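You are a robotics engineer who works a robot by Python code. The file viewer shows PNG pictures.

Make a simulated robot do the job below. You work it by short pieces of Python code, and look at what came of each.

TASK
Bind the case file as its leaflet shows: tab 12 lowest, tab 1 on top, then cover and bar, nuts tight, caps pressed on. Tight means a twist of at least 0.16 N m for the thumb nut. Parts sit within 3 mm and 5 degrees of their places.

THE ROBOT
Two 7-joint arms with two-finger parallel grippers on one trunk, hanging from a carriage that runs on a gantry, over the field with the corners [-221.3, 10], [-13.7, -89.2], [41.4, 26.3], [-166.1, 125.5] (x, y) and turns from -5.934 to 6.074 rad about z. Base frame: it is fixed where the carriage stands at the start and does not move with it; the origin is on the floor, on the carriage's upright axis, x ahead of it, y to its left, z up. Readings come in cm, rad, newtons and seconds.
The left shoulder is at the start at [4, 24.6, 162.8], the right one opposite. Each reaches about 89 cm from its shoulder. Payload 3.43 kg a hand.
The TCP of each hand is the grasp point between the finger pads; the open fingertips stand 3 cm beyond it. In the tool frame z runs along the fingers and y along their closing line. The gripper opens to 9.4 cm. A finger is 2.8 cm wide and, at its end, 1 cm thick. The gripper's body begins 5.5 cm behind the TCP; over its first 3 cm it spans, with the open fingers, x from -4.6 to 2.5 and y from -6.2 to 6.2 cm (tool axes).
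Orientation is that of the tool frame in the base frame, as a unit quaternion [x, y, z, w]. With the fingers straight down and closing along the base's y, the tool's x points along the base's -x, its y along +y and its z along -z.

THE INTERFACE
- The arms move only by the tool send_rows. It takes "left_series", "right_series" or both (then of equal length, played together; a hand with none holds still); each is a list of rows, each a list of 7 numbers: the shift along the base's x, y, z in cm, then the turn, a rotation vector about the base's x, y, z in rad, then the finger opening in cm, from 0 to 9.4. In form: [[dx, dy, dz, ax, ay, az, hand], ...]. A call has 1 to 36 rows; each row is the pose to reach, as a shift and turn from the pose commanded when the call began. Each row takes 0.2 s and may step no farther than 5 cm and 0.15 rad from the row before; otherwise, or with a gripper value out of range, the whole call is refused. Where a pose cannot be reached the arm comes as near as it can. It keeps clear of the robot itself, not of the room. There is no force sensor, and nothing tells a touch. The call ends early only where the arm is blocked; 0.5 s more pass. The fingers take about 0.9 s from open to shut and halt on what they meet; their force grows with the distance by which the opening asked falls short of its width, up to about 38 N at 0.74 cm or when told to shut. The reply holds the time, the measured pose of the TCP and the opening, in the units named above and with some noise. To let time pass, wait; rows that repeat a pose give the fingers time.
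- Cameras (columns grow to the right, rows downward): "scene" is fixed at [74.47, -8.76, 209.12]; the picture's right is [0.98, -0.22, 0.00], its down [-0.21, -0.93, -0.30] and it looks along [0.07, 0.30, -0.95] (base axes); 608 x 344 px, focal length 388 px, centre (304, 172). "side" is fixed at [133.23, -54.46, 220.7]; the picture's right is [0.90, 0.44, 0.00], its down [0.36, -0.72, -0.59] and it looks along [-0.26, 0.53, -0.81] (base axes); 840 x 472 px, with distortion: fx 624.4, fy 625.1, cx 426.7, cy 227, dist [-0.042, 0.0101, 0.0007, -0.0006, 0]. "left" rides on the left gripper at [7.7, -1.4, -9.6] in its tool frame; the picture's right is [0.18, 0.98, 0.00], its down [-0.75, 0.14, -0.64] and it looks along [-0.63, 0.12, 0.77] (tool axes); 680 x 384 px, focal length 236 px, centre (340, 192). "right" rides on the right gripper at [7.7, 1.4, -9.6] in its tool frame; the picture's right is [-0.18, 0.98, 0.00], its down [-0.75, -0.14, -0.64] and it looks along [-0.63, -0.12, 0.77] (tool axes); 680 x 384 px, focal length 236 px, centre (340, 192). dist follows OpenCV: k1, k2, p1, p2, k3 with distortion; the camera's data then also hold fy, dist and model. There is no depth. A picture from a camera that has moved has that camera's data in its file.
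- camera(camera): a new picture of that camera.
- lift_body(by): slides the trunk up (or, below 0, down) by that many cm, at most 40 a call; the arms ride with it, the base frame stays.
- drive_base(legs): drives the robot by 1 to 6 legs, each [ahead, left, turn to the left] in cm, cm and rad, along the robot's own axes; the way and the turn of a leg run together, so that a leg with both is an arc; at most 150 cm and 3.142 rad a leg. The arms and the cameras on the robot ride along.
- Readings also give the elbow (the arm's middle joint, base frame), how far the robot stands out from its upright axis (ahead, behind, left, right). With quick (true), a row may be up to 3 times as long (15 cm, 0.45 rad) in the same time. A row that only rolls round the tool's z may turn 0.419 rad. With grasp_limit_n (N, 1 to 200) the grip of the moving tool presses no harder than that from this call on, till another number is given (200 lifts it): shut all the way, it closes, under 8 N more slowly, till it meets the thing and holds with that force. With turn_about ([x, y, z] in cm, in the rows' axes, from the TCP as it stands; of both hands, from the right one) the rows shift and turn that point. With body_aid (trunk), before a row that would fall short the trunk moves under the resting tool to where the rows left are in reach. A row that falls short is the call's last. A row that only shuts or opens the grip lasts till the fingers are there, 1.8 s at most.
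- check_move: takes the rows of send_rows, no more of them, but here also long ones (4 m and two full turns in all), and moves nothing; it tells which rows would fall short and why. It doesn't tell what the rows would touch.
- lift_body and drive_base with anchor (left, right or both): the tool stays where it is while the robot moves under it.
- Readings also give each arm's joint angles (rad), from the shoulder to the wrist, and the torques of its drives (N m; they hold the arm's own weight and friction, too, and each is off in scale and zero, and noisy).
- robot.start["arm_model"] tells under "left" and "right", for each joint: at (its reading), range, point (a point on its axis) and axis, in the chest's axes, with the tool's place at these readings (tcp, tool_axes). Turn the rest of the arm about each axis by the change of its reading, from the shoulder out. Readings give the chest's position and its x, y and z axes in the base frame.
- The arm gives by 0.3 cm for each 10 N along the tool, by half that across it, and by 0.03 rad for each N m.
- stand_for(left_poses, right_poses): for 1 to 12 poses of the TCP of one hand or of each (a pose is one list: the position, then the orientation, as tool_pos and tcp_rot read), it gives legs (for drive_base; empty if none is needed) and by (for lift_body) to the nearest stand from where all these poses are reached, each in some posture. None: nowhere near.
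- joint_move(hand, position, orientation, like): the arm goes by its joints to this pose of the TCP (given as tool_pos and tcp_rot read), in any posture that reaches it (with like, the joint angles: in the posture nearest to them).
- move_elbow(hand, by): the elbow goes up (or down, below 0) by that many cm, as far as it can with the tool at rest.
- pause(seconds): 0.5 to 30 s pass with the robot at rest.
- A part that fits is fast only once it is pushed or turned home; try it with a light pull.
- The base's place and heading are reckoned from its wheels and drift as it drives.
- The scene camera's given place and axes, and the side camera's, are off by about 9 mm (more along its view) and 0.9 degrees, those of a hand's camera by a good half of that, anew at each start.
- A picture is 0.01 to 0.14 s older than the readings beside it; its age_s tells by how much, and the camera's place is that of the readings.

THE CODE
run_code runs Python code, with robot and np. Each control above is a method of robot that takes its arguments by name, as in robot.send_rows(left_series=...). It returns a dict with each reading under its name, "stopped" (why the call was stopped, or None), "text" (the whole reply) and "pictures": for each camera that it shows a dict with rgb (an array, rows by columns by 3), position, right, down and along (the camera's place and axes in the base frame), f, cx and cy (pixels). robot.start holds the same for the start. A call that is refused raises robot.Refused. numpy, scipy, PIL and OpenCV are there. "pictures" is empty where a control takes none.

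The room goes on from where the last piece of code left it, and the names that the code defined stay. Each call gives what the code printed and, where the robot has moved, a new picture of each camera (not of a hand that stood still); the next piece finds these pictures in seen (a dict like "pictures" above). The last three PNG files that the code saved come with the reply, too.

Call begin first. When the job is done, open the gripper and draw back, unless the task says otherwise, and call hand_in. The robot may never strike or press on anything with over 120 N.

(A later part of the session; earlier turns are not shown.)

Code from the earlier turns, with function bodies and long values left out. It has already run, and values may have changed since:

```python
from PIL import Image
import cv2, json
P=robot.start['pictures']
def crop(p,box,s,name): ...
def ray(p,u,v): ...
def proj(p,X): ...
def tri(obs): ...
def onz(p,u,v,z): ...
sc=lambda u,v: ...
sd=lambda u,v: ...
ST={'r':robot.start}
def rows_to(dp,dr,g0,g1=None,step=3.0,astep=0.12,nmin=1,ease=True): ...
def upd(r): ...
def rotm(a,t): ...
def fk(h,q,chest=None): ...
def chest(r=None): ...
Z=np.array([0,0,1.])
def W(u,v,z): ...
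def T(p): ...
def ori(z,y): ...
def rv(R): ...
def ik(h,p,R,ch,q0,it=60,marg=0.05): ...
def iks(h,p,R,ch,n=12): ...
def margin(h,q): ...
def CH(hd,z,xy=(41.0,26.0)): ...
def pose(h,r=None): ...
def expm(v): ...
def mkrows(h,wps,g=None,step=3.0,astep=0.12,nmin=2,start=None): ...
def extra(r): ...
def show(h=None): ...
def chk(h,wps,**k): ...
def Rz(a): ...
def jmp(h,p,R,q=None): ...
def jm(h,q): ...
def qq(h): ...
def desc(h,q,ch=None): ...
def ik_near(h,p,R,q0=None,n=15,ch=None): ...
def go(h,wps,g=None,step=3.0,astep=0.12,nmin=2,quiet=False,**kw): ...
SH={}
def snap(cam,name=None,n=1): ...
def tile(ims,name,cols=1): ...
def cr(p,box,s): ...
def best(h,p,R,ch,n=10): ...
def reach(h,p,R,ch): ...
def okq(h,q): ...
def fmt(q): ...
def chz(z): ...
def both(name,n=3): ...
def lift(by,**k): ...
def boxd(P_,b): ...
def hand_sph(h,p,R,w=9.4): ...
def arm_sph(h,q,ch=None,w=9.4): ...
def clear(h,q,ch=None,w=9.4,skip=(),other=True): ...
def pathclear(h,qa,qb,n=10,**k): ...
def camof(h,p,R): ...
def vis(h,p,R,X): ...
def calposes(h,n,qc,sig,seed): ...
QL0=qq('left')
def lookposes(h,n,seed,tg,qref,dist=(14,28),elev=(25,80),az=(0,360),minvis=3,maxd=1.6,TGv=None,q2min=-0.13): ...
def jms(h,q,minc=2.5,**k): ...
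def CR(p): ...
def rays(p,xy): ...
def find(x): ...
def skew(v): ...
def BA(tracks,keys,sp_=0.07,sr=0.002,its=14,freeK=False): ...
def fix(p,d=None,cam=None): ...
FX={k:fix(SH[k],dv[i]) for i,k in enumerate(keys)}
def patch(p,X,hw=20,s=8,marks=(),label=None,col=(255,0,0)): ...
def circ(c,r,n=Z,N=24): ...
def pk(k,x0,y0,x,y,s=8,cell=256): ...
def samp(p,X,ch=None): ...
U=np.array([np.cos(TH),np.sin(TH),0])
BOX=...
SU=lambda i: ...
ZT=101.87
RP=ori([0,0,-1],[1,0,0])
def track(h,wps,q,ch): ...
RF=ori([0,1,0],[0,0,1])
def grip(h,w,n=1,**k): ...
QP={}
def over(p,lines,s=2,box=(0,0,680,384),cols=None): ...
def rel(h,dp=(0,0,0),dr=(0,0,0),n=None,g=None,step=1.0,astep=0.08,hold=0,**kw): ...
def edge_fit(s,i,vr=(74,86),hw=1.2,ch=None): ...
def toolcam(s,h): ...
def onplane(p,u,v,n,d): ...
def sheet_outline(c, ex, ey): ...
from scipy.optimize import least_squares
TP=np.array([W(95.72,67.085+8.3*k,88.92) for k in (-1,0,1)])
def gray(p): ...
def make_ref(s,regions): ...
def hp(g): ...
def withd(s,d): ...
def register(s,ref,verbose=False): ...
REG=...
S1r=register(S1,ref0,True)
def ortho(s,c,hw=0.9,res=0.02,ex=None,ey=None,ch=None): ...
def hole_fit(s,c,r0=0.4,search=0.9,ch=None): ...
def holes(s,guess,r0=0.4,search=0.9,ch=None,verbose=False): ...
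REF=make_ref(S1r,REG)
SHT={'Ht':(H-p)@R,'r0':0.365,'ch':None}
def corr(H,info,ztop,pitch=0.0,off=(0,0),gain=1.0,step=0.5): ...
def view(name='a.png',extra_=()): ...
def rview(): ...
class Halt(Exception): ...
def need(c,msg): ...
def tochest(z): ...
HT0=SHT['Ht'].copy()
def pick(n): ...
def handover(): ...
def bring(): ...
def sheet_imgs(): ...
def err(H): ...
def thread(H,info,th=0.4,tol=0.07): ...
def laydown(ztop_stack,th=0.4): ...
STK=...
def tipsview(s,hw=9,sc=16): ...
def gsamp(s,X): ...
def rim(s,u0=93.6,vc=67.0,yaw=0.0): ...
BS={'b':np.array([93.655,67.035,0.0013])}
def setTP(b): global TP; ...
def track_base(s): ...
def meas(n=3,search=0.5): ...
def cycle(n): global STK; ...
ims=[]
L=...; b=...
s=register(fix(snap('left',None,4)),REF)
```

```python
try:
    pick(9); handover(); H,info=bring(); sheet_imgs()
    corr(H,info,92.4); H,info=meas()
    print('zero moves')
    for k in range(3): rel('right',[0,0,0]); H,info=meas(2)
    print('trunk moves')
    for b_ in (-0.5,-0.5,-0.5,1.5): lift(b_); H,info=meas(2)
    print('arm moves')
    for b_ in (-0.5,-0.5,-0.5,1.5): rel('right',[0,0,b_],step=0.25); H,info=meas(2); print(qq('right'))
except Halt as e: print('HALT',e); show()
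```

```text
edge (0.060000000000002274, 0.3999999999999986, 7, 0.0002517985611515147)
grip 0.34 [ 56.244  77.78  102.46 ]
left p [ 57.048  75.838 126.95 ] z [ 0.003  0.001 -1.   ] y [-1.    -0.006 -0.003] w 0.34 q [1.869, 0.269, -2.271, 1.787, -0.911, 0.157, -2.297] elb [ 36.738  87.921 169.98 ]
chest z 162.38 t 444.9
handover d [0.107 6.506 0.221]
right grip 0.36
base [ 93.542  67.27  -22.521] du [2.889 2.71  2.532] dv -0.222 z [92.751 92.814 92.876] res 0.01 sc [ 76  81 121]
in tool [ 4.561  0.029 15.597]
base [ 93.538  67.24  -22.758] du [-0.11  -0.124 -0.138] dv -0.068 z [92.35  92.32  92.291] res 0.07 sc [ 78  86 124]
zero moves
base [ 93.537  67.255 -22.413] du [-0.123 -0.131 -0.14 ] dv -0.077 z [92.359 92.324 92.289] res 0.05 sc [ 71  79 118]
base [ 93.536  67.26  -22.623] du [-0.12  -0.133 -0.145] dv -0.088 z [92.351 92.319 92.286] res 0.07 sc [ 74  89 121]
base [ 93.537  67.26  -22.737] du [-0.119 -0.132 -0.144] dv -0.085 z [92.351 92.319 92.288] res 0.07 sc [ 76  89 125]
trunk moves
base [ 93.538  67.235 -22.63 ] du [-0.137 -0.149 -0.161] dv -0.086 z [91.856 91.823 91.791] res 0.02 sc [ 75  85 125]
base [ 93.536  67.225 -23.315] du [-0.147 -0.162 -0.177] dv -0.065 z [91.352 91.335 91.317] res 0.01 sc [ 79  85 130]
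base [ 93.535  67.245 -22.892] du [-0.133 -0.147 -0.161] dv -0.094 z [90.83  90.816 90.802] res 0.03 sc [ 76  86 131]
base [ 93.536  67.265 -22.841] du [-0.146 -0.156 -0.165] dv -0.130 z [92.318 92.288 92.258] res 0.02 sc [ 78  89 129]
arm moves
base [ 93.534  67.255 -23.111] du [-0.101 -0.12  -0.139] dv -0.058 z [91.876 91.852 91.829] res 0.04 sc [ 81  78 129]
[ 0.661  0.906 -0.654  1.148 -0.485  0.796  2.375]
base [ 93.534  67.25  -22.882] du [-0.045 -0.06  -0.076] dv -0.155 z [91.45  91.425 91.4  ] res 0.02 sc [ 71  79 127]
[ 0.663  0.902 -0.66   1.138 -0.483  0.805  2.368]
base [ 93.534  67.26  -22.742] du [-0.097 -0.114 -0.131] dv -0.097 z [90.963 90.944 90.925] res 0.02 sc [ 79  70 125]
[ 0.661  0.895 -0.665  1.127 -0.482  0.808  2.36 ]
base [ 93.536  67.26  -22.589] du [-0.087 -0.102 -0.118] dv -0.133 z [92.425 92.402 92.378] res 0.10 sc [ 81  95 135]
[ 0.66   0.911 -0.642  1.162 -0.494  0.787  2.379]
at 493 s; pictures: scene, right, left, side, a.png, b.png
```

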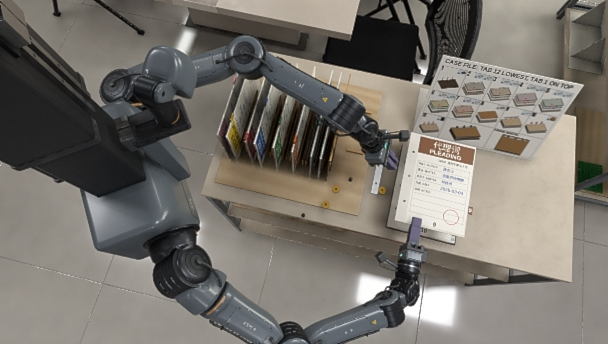

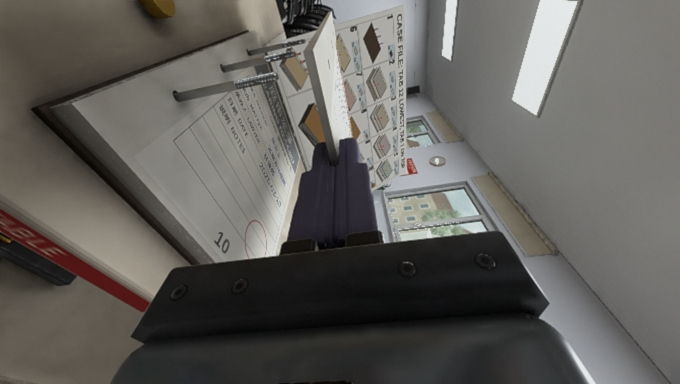

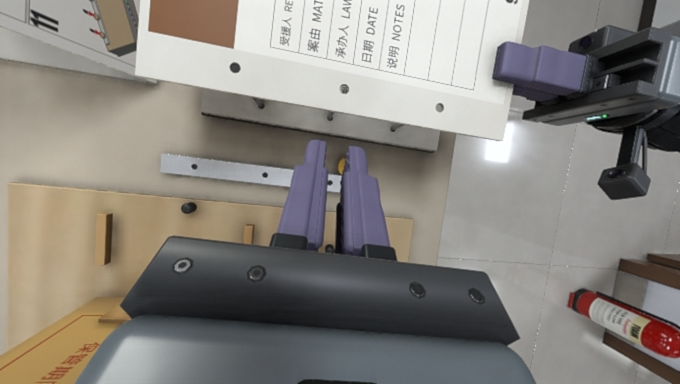

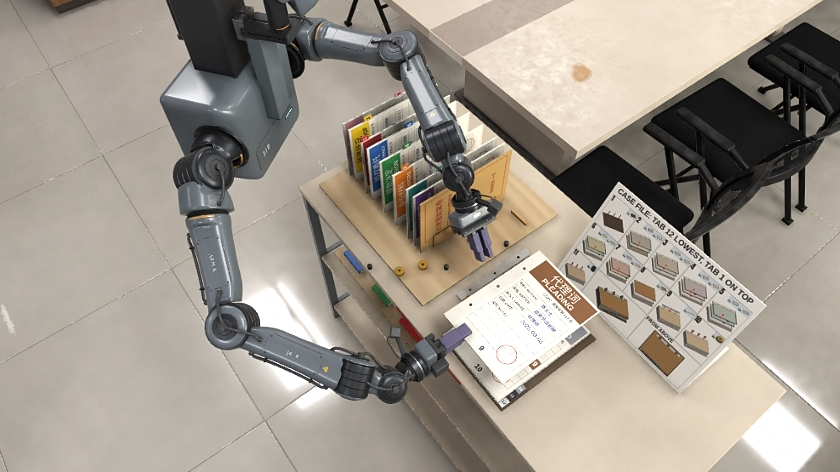

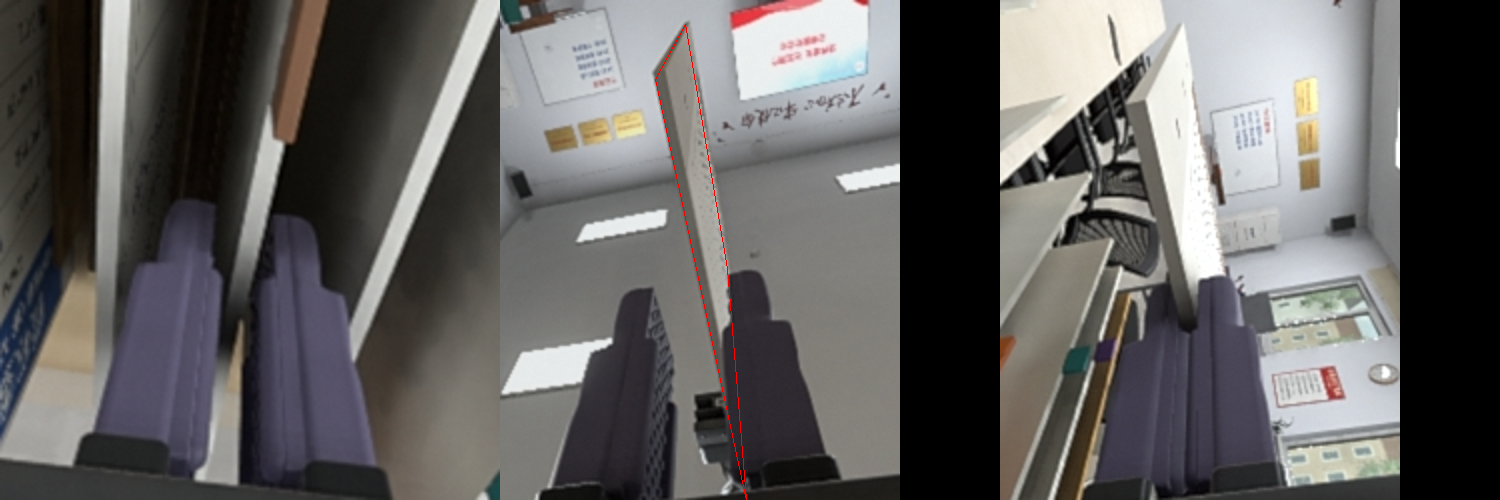

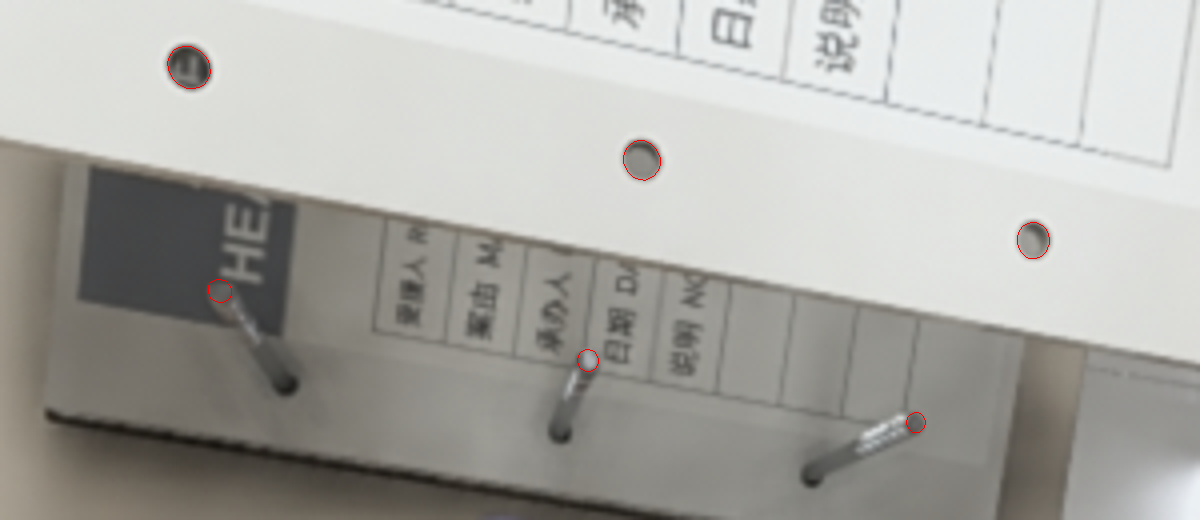

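```python
def meas(n=3,search=0.5,quiet=False):
    s0=fix(snap('left',None,n)); s=register(s0,REF)
    if s['reg'][0]<15: s=dict(s0,reg=s['reg'])
    need(track_base(s),'rim'); p,R=pose('right')
    H,info=holes(s,p+SHT['Ht']@R.T,SHT['r0'],search,SHT['ch']); ST['s']=s; ST['H']=H; info['yaw']-=BS['b'][2]; ST['info']=info
    e=T(H)-T(TP)
    if not quiet: print('reg',s['reg'][0],'base',BS['b']*[1,1,1e3],'du',e[:,0],'dv %.3f'%e[1,1],'z',T(H)[:,2],'res %.2f'%info['res'],'sc',info['score'].astype(int))
    need(info['res']<0.35,'hole fit')
    return H,info
def align(zt,tol=0.04):
    H,info=meas(3,quiet=True)
    for k in range(12):
        if err(H)<tol+0.003*k and abs(info['pitch'])<0.008 and abs(T(H)[1,2]-zt)<0.25: break
        z=T(H)[1,2]; g=1.0 if k==0 else 0.7
        dr=np.array([-info['pitch'] if abs(info['pitch'])>0.005 else 0,0,-info['yaw']])*g
        d=np.r_[(T(TP[1])-T(H[1]))[:2]*g,(zt-z) if abs(zt-z)>0.2 else 0]
        arm=T(pose('right')[0])-T(H[1]); rel('right',d+expm(dr)@arm-arm,dr,step=0.5,hold=1); need(ST['ok'],'move')
        H,info=meas(3,quiet=True)
    print('aligned after',k); H,info=meas(4); need(err(H)<0.08,'not aligned'); return H,info
def rstate():
    p,R=pose('right'); return np.array([T(R[:,2])[2],T(R[:,0])[2],ST['r']['right_width']])
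def descend(H,ztop_stack,th=0.4):
    st0=rstate(); z=T(H)[1,2]; zend=ztop_stack+1.9+th/2
    def step(zn):
        nonlocal z
        r=lift(zn-z); z=zn; d=rstate()-st0; print('  at %.2f'%z,d)
        if r.get('stopped') or abs(d[0])>0.009 or abs(d[1])>0.012 or d[2]>0.06:
            lift(88.92+th+1.0-z); return False
        return True
    if not step(88.92+0.05): return False
    H,info=meas(3); view('c.png')
    if T(H)[:,2].max()>89.2: lift(88.92+th+1.0-z); return False
    for zn in (88.3,87.5,86.3,84.8,83.5):
        if zn>zend+0.3 and not step(zn): return False
    return step(zend)
def release(th=0.4):
    a=rview(); b0=BS['b'].copy()
    grip('right',th+0.6); rel('right',[0,-1.0,0],step=0.5)
    s=register(fix(snap('left',None,2)),REF); need(track_base(s) and abs(BS['b'][1]-b0[1])<0.3,'base follows')
    rel('right',[0,-4.2,0],step=0.6); need(ST['ok'],'retreat'); b=rview()
    s=register(fix(snap('left',None,3)),REF); ST['s_after']=s; track_base(s)
    tile([a,b],'a.png',2); over(s,[circ(t,.25) for t in TP],4,(170,20,490,160)).save('b.png')
def chest_start(th=0.4): return 114.6+(88.92+th+1.0)-(STK+1.9+th/2)
def place(th=0.4):
    global STK
    for t in range(3):
        H,info=align(88.92+th+1.0)
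        if descend(H,STK,th): break
        print('caught; backed off')
    else: raise Halt('three tries')
    release(th); STK+=th; print('base',BS['b'],'stack',STK)
try:
    d=chest_start()-ST['r']['chest position'][2]; print(d)
    lift(d); rel('right',[0,0,-d-1.5],step=0.8); show('right')
    place()
except Halt as e: print('HALT',e); show()
```

```text
5.079999999999998
right p [99.706 51.513 90.82 ] z [0.02  1.    0.006] y [ 0.001 -0.006  1.   ] w 0.36 q [0.677, 0.824, -0.744, 0.97, -0.464, 0.897, 2.278] elb [ 71.288  14.858 103.85 ]
chest z 121.24 t 496.6
aligned after 4
reg 12 base [ 93.465  67.195 -22.792] du [ 0.006 -0.02  -0.046] dv 0.015 z [90.166 90.156 90.147] res 0.01 sc [ 77  59 119]
  at 88.97 [ 0.002 -0.002  0.   ]
reg 13 base [ 93.485  67.245 -22.66 ] du [ 0.043  0.019 -0.006] dv -0.036 z [88.99  88.993 88.996] res 0.03 sc [71 16 49]
  at 88.30 [ 0.    -0.001  0.   ]
  at 87.50 [ 0.001 -0.003  0.   ]
  at 86.30 [ 0.    -0.001  0.   ]
  at 84.80 [ 0.    -0.001  0.   ]
  at 83.75 [ 0.    -0.001  0.   ]
base [93.54  67.275 -0.023] stack 82.05000000000001
at 514 s; pictures: scene, right, left, side, c.png, a.png, b.png
```

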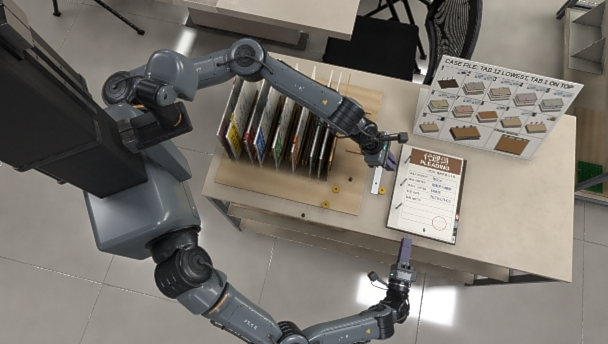

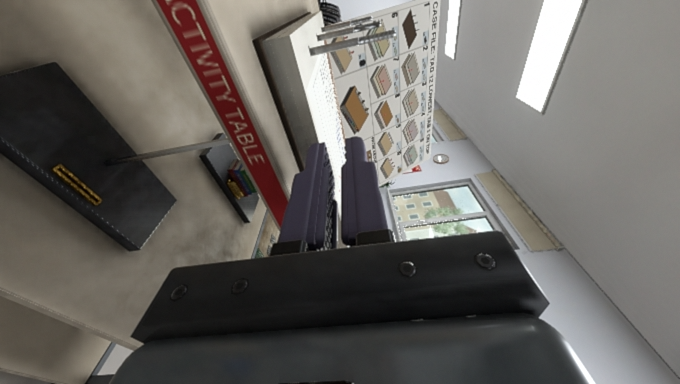

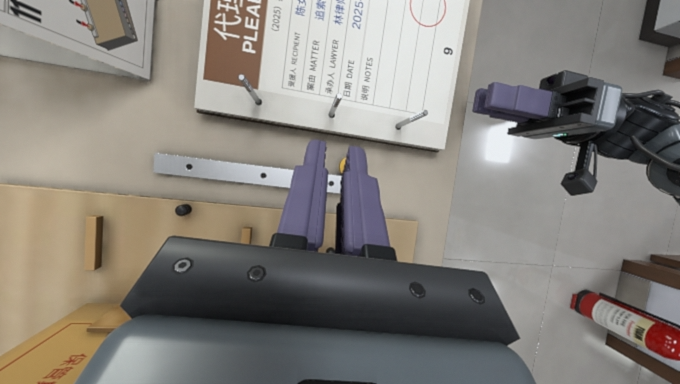

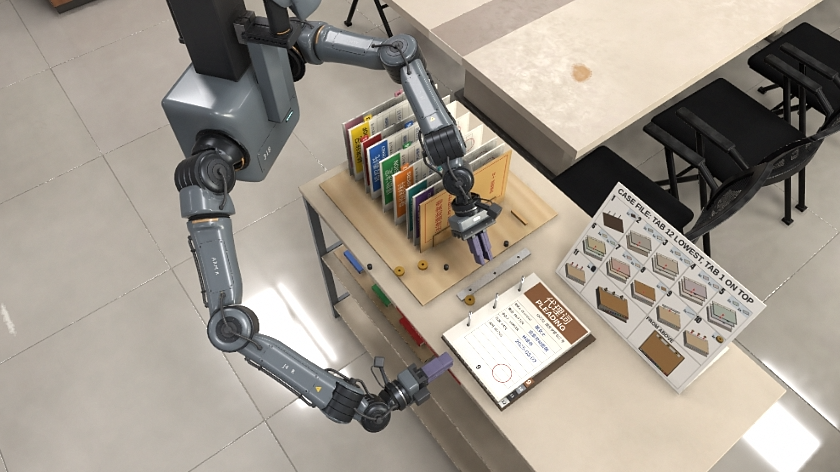

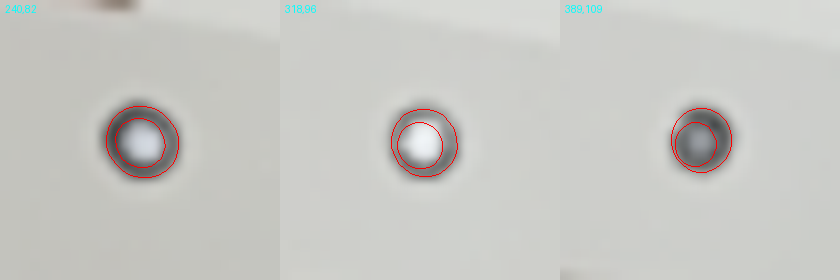

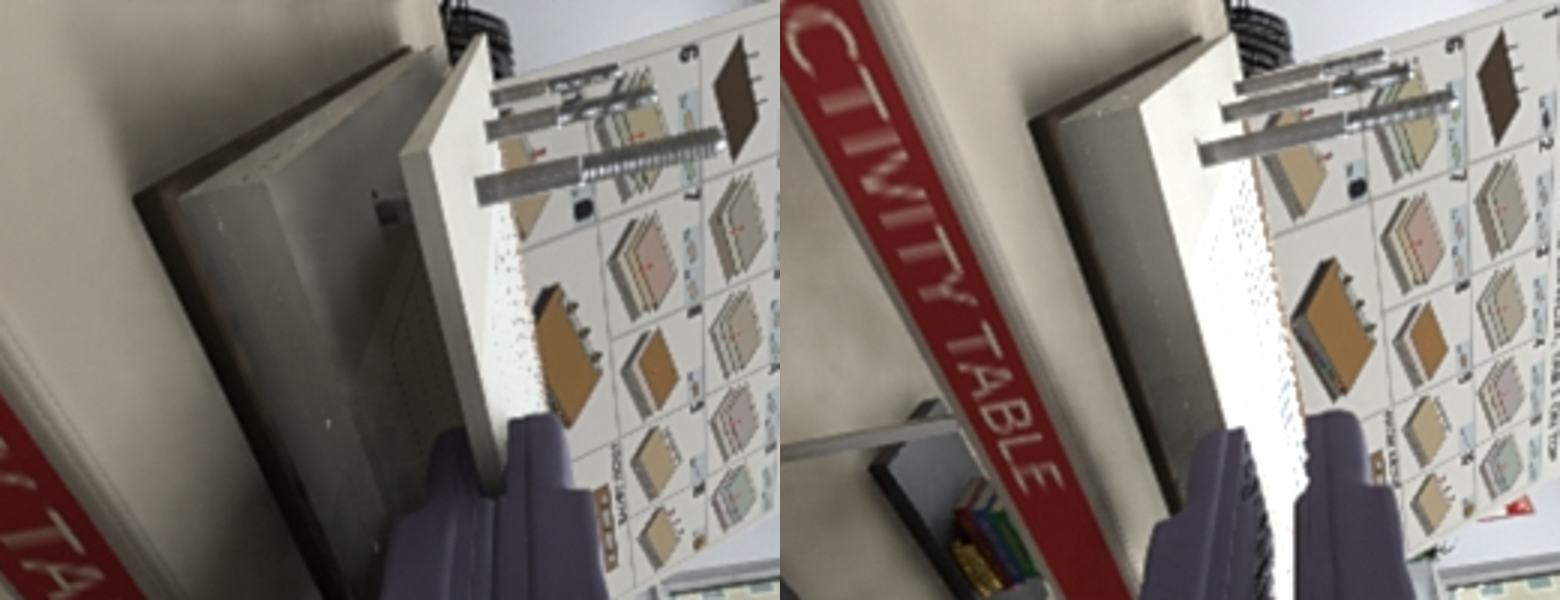

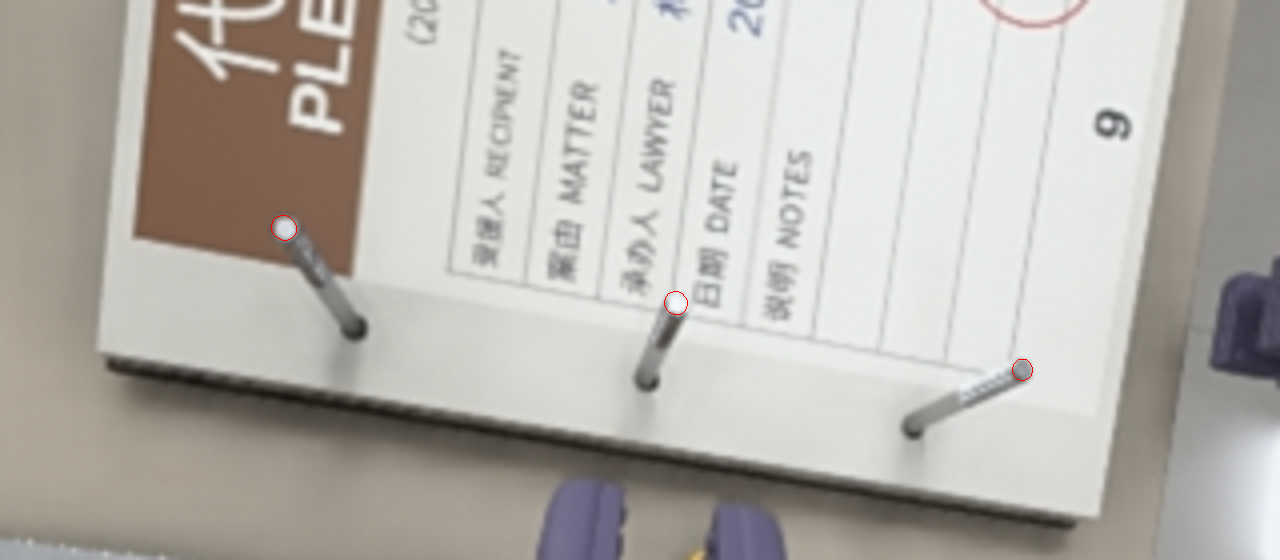

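```python
def make_ref(s,regions):
    g=gray(s); G=[]
    for poly,plane,N in regions:
        m=np.zeros_like(g); cv2.fillPoly(m,[np.array(poly,np.int32)],255)
        c=cv2.goodFeaturesToTrack(g,N,0.05,7,mask=m,blockSize=5)
        if c is None: continue
        G.append((plane,np.array([onplane(s,x+.5,y+.5,*plane) for x,y in c[:,0]]),c[:,0].mean(0)))
    return dict(s=s,G=G)
def register(s,ref,verbose=False):
    gr=gray(ref['s']); g1=hp(gray(s)); P3=[];P1=[];N=0
    for plane,p3,c in ref['G']:
        a=np.array([c+d for d in ((-30,-30),(30,-30),(30,30),(-30,30))],np.float32)
        b=(proj(s,np.array([onplane(ref['s'],x+.5,y+.5,*plane) for x,y in a]))-.5).astype(np.float32)
        g0=hp(cv2.warpPerspective(gr,cv2.getPerspectiveTransform(a,b),(680,384),flags=cv2.INTER_CUBIC,borderMode=cv2.BORDER_REPLICATE))
        gs=(np.atleast_2d(proj(s,p3))-.5).astype(np.float32); N+=len(gs)
        p1,st,er=cv2.calcOpticalFlowPyrLK(g0,g1,gs.copy(),None,winSize=(13,13),maxLevel=1,criteria=(3,50,0.001))
        ok=(st.ravel()>0)&(np.linalg.norm(p1-gs,axis=1)<4); P3+=list(p3[ok]); P1+=list(p1[ok])
    P3=np.array(P3);P1=np.array(P1)
    if len(P3)<5: return dict(s,reg=(0,N,9))
    def f(d): return np.r_[((proj(withd(s,d),P3)-.5-P1)/0.15).ravel(),d[:3]/0.07,d[3:]/0.0015]
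    d=least_squares(f,np.zeros(6),loss='soft_l1',x_scale=[.1]*3+[.002]*3).x; d=least_squares(f,d,loss='cauchy',f_scale=2,x_scale=[.1]*3+[.002]*3).x
    e=np.linalg.norm(f(d)[:-6].reshape(-1,2),axis=1)*.15
    o=withd(s,d); o['reg']=(int((e<0.4).sum()),N,round(float(np.median(e)),2))
    if verbose: print(d*[1,1,1,1e3,1e3,1e3],o['reg'])
    return o
REG=REG[:5]+[([(560,280),(675,300),(675,375),(560,320)],(Z,25),10)]
REF=make_ref(S1r,REG)
for k in ('Lh3','Lh4','Lc0'):
    x=register(fix(SH[k]),REF,True); print(k,rim(x)[0],T(x['position']-FX[k]['position']))
def bring(th=0.4):
    cz=ST['r']['chest position'][2]; cs=chest_start(th); zr=cz-(cs-91.6)
    R=Rz(np.degrees(BS['b'][2]))@expm(U*0.005)@RF; p=TP[1]-R@HT0[1]; p[2]=zr
    go('right',[(W(80,52,120),RF),(p,R)],step=2.5); need(ST['ok'],'carry right')
    pm,Rm=pose('right'); rel('right',T(p-pm),T(rv(R@Rm.T)))
    BOX['held']=([93.5,52,zr-1],[117,82,zr+1]); grip('left',1.2)
    ok=jms('left',QL0,w=1.2); del BOX['held']; need(ok,'left look path')
    tochest(cs); need(0.1<ST['r']['right_width']<0.5,'lost')
    SHT['Ht']=HT0.copy(); H,info=meas(4,1.0); p,R=pose('right'); SHT['Ht']=(H-p)@R; print('in tool',SHT['Ht'][1])
import os
def summary():
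    a=Image.open('a.png').copy(); b=Image.open('b.png').copy(); c=Image.open('c.png').copy()
    o=Image.new('RGB',(1400,1100)); o.paste(a.resize((1040,400)),(0,0)); o.paste(c,(0,400)); o.paste(b.resize((960,420)),(0,680)); o.paste(ST['im_pick'].resize((360,360)),(1040,0)); o.paste(ST['im_ho'],(1000,400))
    for f in ('a.png','b.png','c.png'): os.remove(f)
    o.resize((1050,825),Image.LANCZOS).save('d.png')
def cycle(n):
    try:
        pick(n); handover(); bring(); place(); print('done',n); summary(); return True
    except Halt as e: print('HALT',e); show(); return False
cycle(8)
```

```text
[-0.129  0.006 -0.065  0.084  0.446 -0.093] (20, 30, 0.13)
Lh3 [93.635 67.13   0.   ] [0.049 0.09  0.007]
[-0.1   -0.075 -0.04   1.117  0.205 -0.607] (28, 30, 0.09)
Lh4 [93.629 67.07  -0.001] [-0.036  0.01   0.003]
[ 0.162 -0.028  0.057 -0.4   -4.634  0.864] (14, 30, 0.2)
Lc0 [93.57  67.145 -0.002] [ 0.002 -0.14   0.006]
edge (-0.09999999999999432, 0.4200000000000017, 8, 0.04350877192982526)
grip 0.35 [ 36.452  77.835 102.45 ]
left p [ 57.113  76.167 127.08 ] z [-0.001  0.006 -1.   ] y [-1.    -0.003  0.001] w 0.0 q [1.855, 0.278, -2.253, 1.777, -0.935, 0.15, -2.316] elb [ 36.655  88.258 169.84 ]
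chest z 162.52 t 541.7
HALT lost
left p [ 57.113  76.167 127.08 ] z [-0.001  0.006 -1.   ] y [-1.    -0.003  0.001] w 0.0 q [1.855, 0.278, -2.253, 1.777, -0.935, 0.15, -2.316] elb [ 36.655  88.258 169.84 ]
right p [ 99.702  46.248 131.35 ] z [0.022 1.    0.006] y [-0.    -0.006  1.   ] w 1.03 q [0.613, 0.899, -0.719, 0.97, -0.463, 0.984, 2.274] elb [ 70.535  11.906 145.13 ]
chest z 162.52 t 541.7
at 542 s; pictures: scene, right, left, side
```

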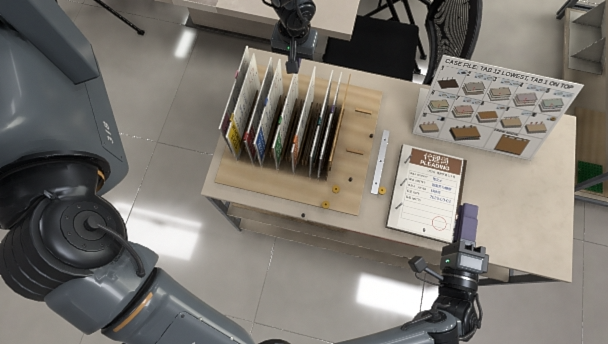

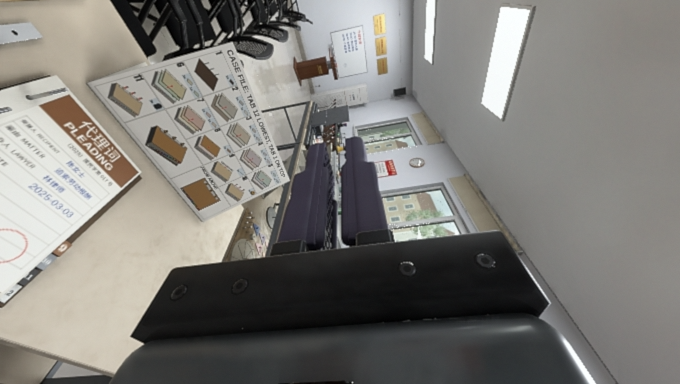

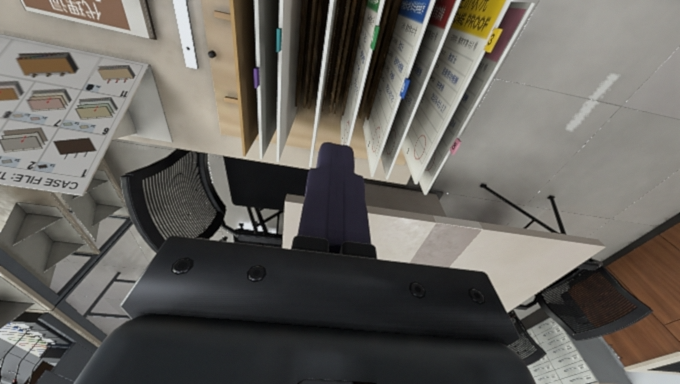

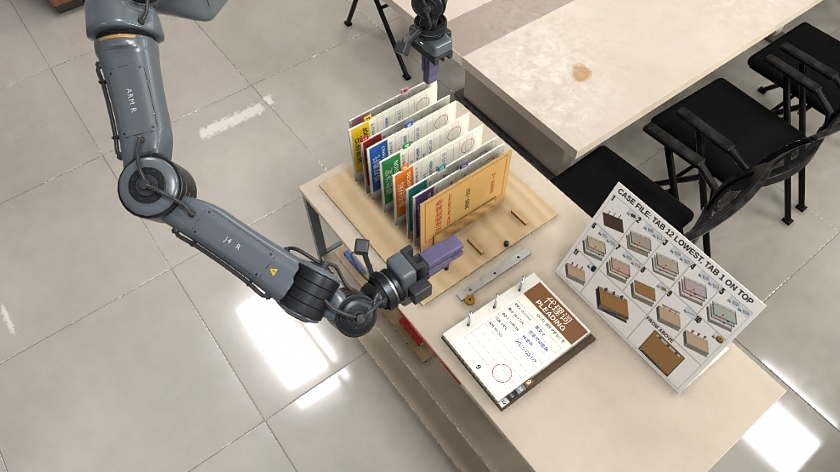

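```python
grip('left',1.2)
ST['im_pick'].save('c.png')
tile([cr(P['side'],(330,65,470,200),5),cr(seen['side'],(330,65,470,200),5),cr(P['scene'],(205,35,315,170),5),cr(seen['scene'],(205,35,315,170),5)],'a.png',2)
VW=[]
for p,z,y in [((44,78,120),(-0.2,0,-1),(0,-1,0)),((40,72,118),(0,0,-1),(1,0,0)),((40,82,118),(0,0.1,-1),(-1,0,0))]:
    q,ok=ik('left',W(*p),ori(z,y),chest(),qq('left'),100,marg=.1)
    if ok and jms('left',q,w=1.2): VW.append(fix(snap('left',None,2)))
    else: print('no',p,ok)
tile([cr(v,(0,0,680,260),2) for v in VW],'b.png',1); show('left')
```

```text
left p [ 40.009  81.992 118.01 ] z [ 0.001  0.099 -0.995] y [-1.     0.    -0.001] w 1.21 q [1.669, 0.681, -2.381, 2.073, -0.92, -0.342, -2.491] elb [ 25.559  95.585 163.11 ]
chest z 162.66 t 553.1
at 553 s; pictures: scene, left, side, c.png, a.png, b.png
```

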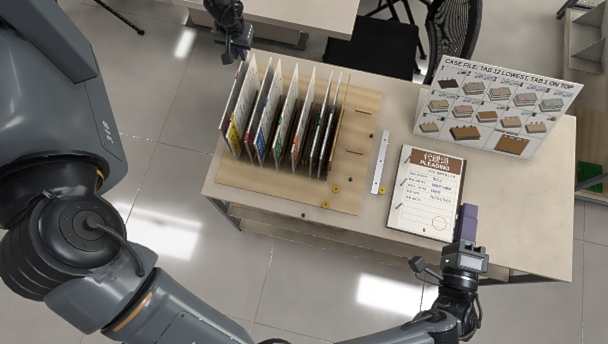

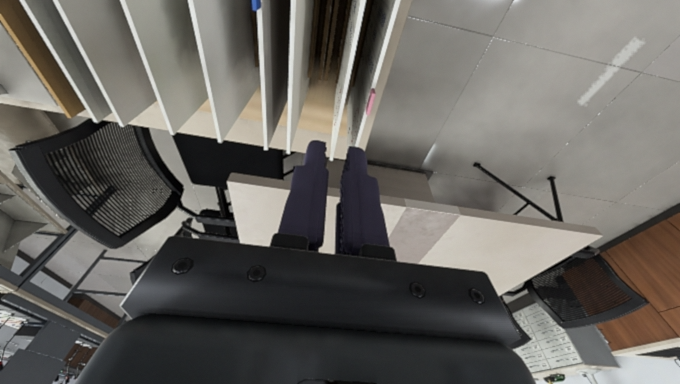

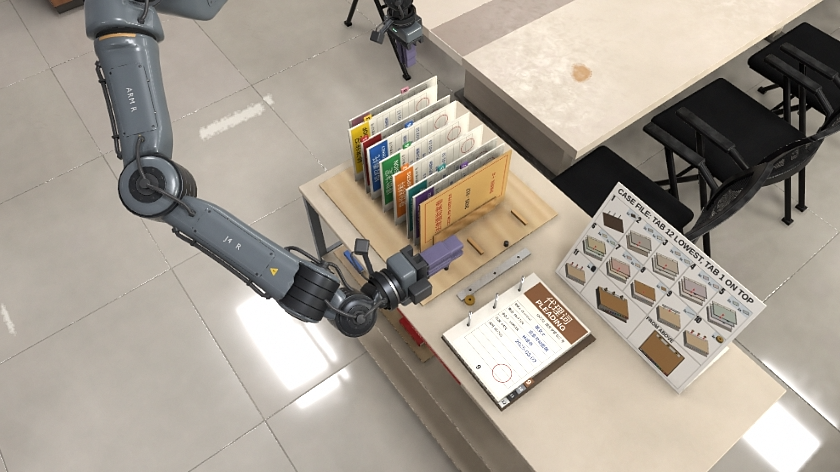

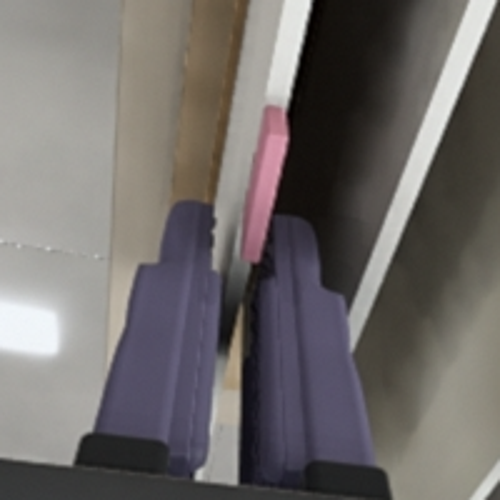

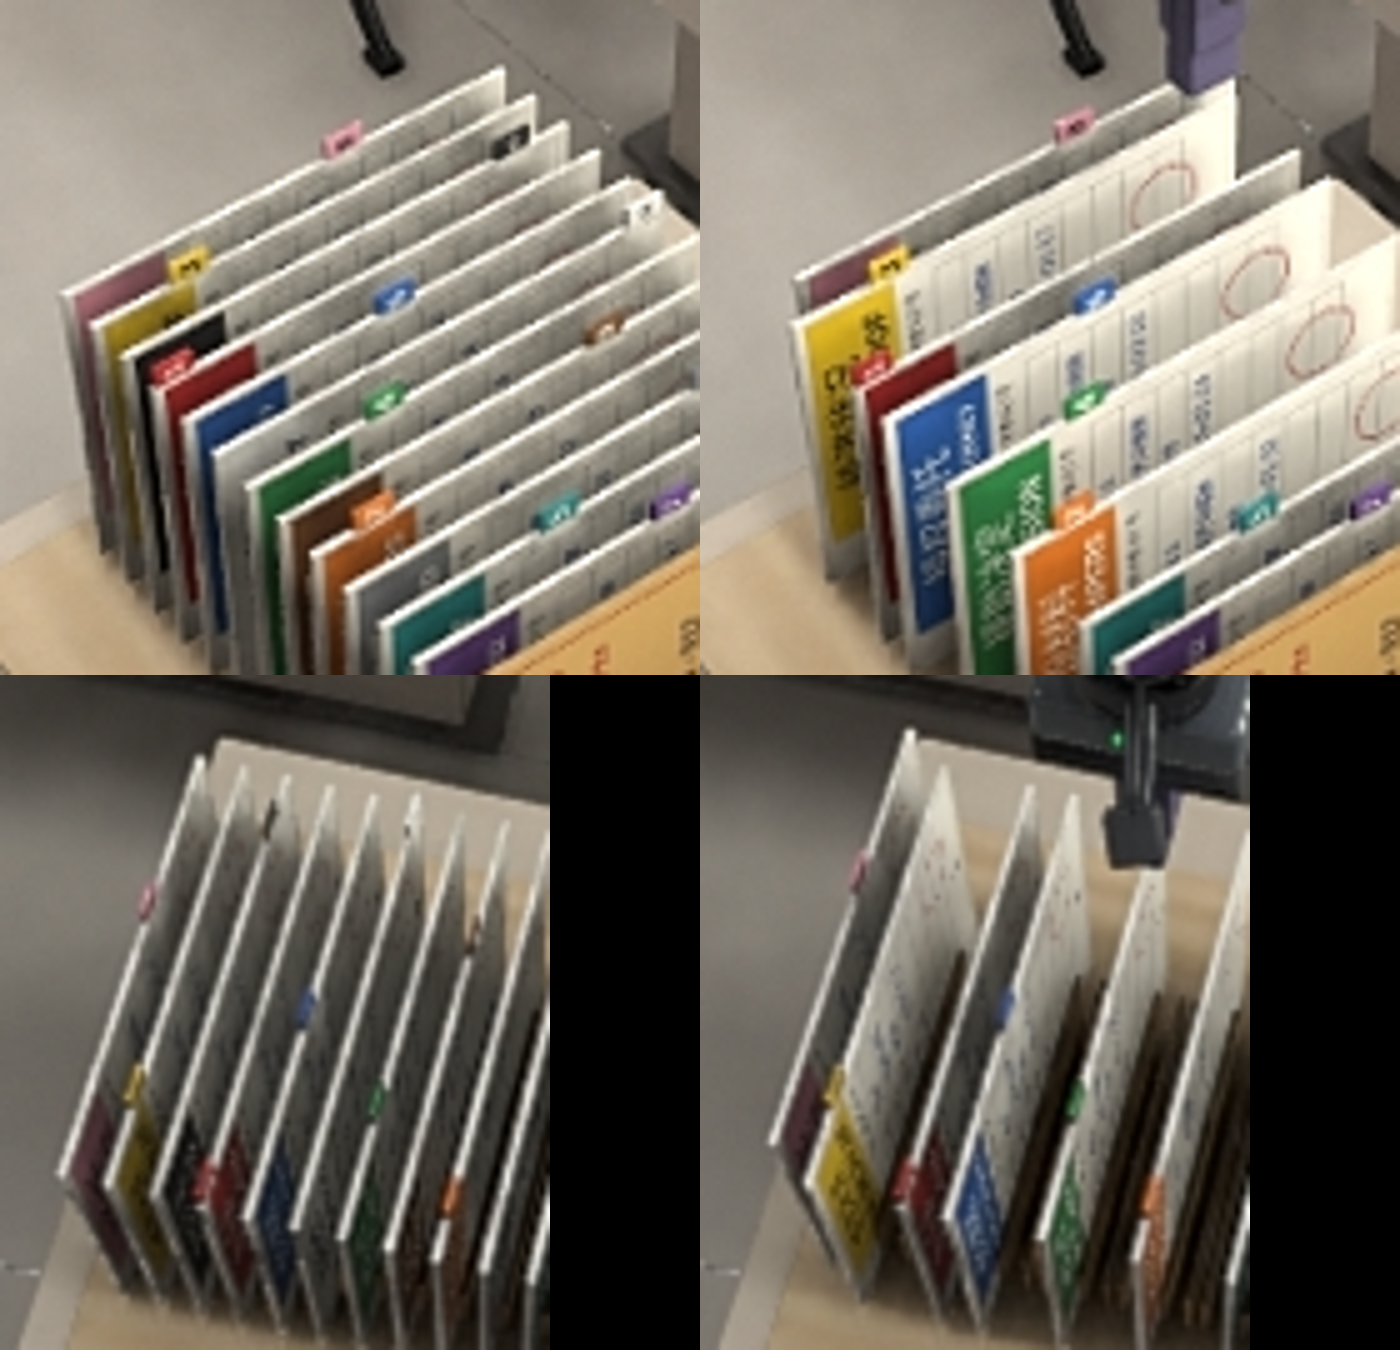

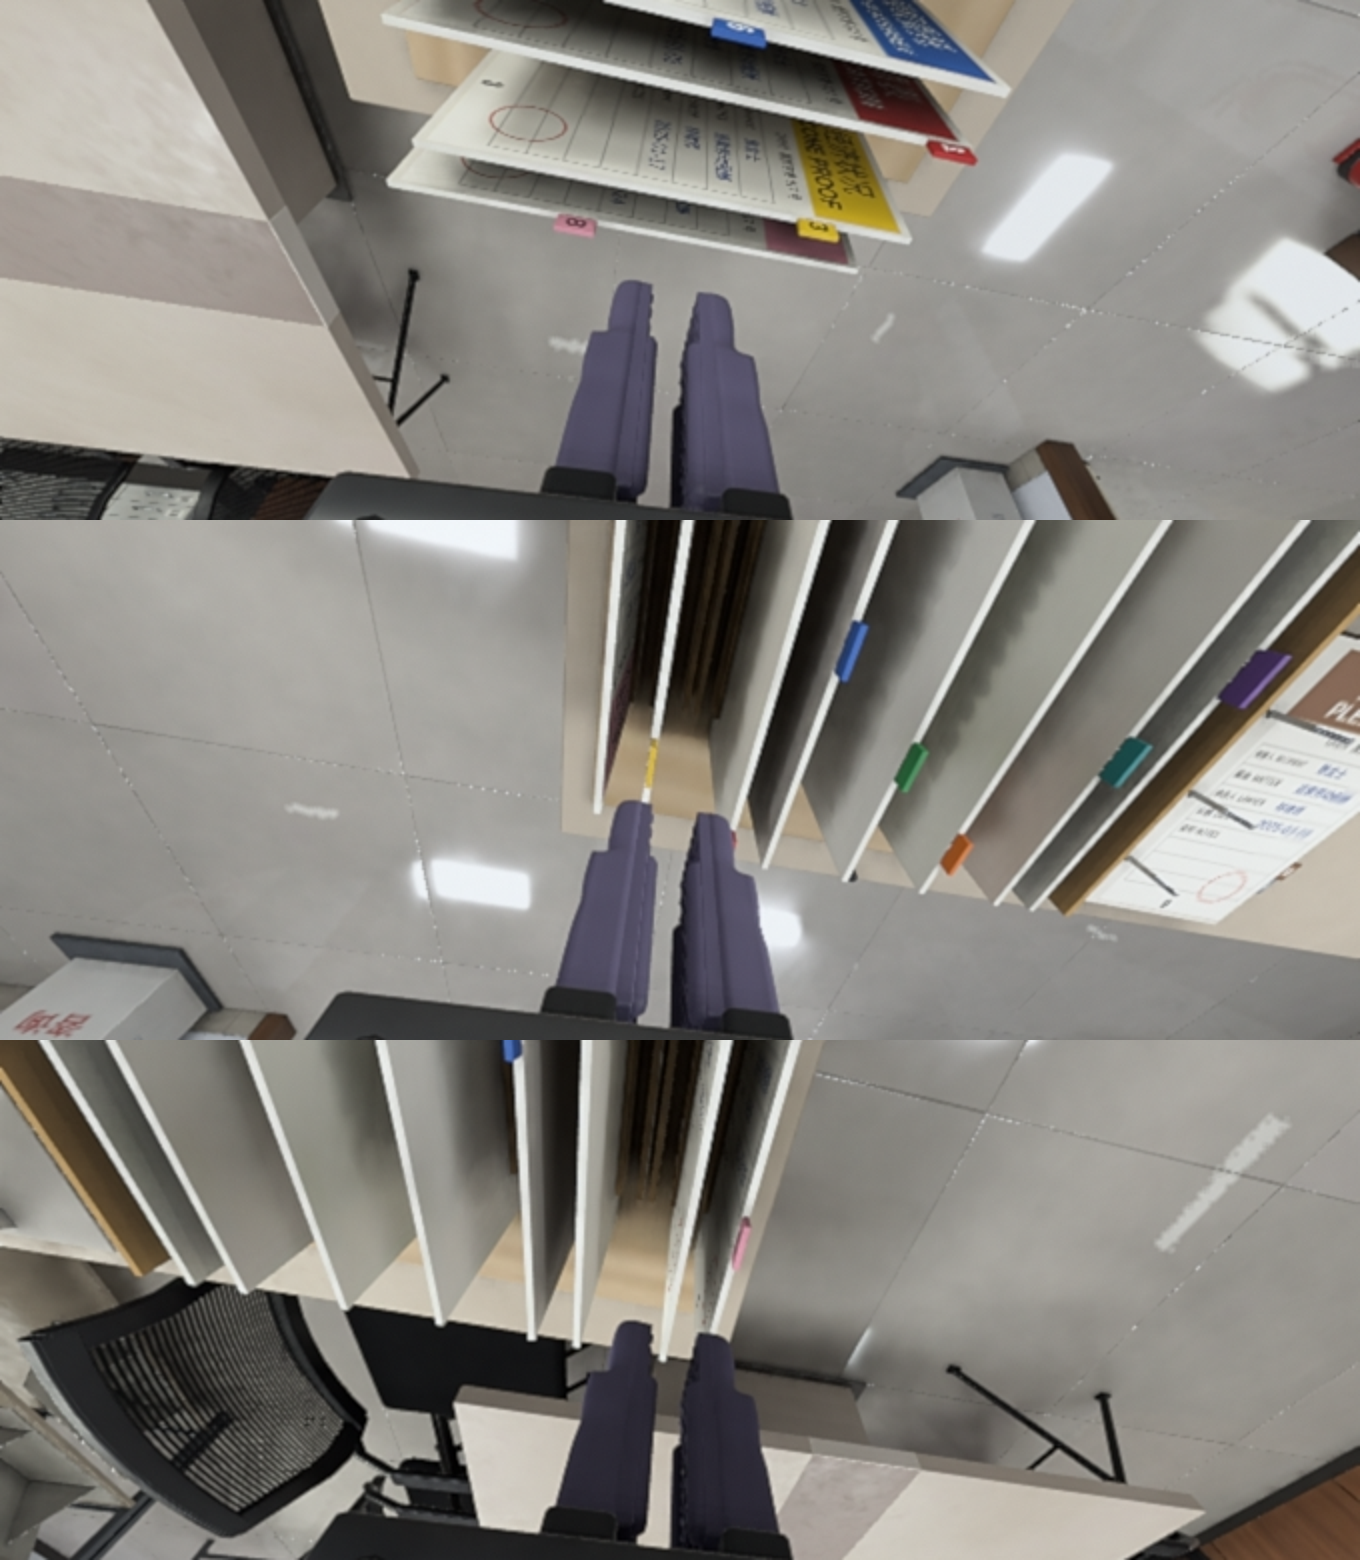

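```python
print('near',T(onz(VW[1],299,146,ZT)),T(onz(VW[0],429,135,ZT)),'far',T(onz(VW[0],194.5,92,ZT)))
print('slot1 near',T(onz(VW[0],455,120,ZT)),'far',T(onz(VW[0],206.5,72,ZT)))
print([edge_fit(VW[1],i,vr=(66,80)) for i in (0,1,3)])
```

```text
near [ 36.528  64.917 101.87 ] [ 36.665  64.947 101.87 ] far [ 36.511  94.416 101.87 ]
slot1 near [ 39.444  62.91  101.87 ] far [ 39.288  92.392 101.87 ]
[(-0.06999999999999318, 0.38000000000000256, 23, 0.0019960474308299055), (-0.0849999999999973, 0.38000000000000256, 18, -0.0005159958720327254), (-0.0799999999999983, 0.4000000000000057, 22, 5.64652738567357e-05)]
at 553 s; pictures: none, as the robot has not moved
```

```python
VC8=79.65
i=0
q,ok=ik('left',W(SU(i),VC8,110+16.3),RP,chest(),QP[i],100); print(ok,q)
print(jms('left',q,w=1.2)); tochest(146.3); show('left')
p,R=pose('left'); rel('left',np.array([SU(i),VC8,106.5])-T(p),T(rv(RP@R.T))); show('left')
s=fix(snap('left',None,2)); e=edge_fit(s,i,vr=(74,90)); print(e, edge_fit(s,1,vr=(74,90)))
p,R=pose('left'); d=np.array([SU(i)-0.05,VC8,102.45])-T(p); print(d)
rel('left',[d[0],d[1],-0.8],n=3); rel('left',[0,0,d[2]+0.8],step=0.7); show('left')
ims=[cr(snap('left'),(200,0,480,260),1.6)]
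print(grip('left',0)); show('left'); ims.append(cr(snap('left'),(200,0,480,260),1.6))
for dz_ in (0.5,1,1.5):
    rel('left',[0,0,dz_],step=0.5); show('left'); print(ST['r']['left_joint torques']); ims.append(cr(snap('left'),(200,0,480,260),1.6))
tile(ims,'a.png',3)
```

```text
True [ 1.54   0.991 -1.922  2.322 -1.301 -0.267  0.667]
True
left p [ 36.591  79.564 109.98 ] z [ 0.  0. -1.] y [ 1.    -0.001  0.   ] w 1.21 q [1.552, 0.99, -1.929, 2.325, -1.299, -0.26, 0.668] elb [ 15.965  97.257 144.63 ]
chest z 146.19 t 559.8
left p [ 36.386  79.809 106.2  ] z [ 0.  0. -1.] y [ 1.    -0.001  0.   ] w 1.21 q [1.464, 0.974, -1.958, 2.251, -1.225, -0.34, 0.595] elb [ 16.124  97.178 142.47 ]
chest z 146.19 t 561.1
(-0.12999999999999545, 0.4199999999999946, 7, 0.06215827338129445) (-0.18999999999999773, 0.3999999999999986, 13, -0.001868131868132351)
[ 0.11  -0.128 -3.76 ]
left p [ 36.644  79.478 102.57 ] z [ 0.  0. -1.] y [ 1.    -0.003  0.   ] w 1.21 q [1.379, 0.941, -1.981, 2.171, -1.15, -0.403, 0.532] elb [ 16.842  96.812 140.41 ]
chest z 146.19 t 564.0
0.34
left p [ 36.51   79.503 102.54 ] z [-0.003 -0.005 -1.   ] y [ 1.    -0.001 -0.003] w 0.34 q [1.381, 0.939, -1.981, 2.169, -1.152, -0.401, 0.536] elb [ 16.842  96.812 140.41 ]
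chest z 146.19 t 565.2
left p [ 36.664  79.598 102.94 ] z [-0.006  0.002 -1.   ] y [ 1.    -0.001 -0.006] w 0.34 q [1.388, 0.935, -1.976, 2.176, -1.169, -0.391, 0.553] elb [ 17.346  96.941 140.81 ]
chest z 146.19 t 566.4
[14.73, 0.66, 7.24, 3.18, 0.43, -0.14, -0.04]
left p [ 36.614  79.563 104.02 ] z [-0.004 -0.002 -1.   ] y [ 1.    -0.004 -0.004] w 0.34 q [1.405, 0.951, -1.965, 2.199, -1.187, -0.38, 0.562] elb [ 16.582  97.031 141.61 ]
chest z 146.19 t 567.8
[14.87, 0.73, 7.09, 3.29, 0.1, -0.09, -0.05]
left p [ 36.607  79.671 105.59 ] z [-0.006 -0.001 -1.   ] y [ 1.     0.    -0.006] w 0.34 q [1.473, 0.953, -1.979, 2.238, -1.215, -0.335, 0.604] elb [ 17.034  97.246 142.41 ]
chest z 145.83 t 569.5
[14.49, 0.36, 7.24, 2.79, 0.17, -0.23, 0.02]
at 570 s; pictures: scene, right, left, side, a.png
```

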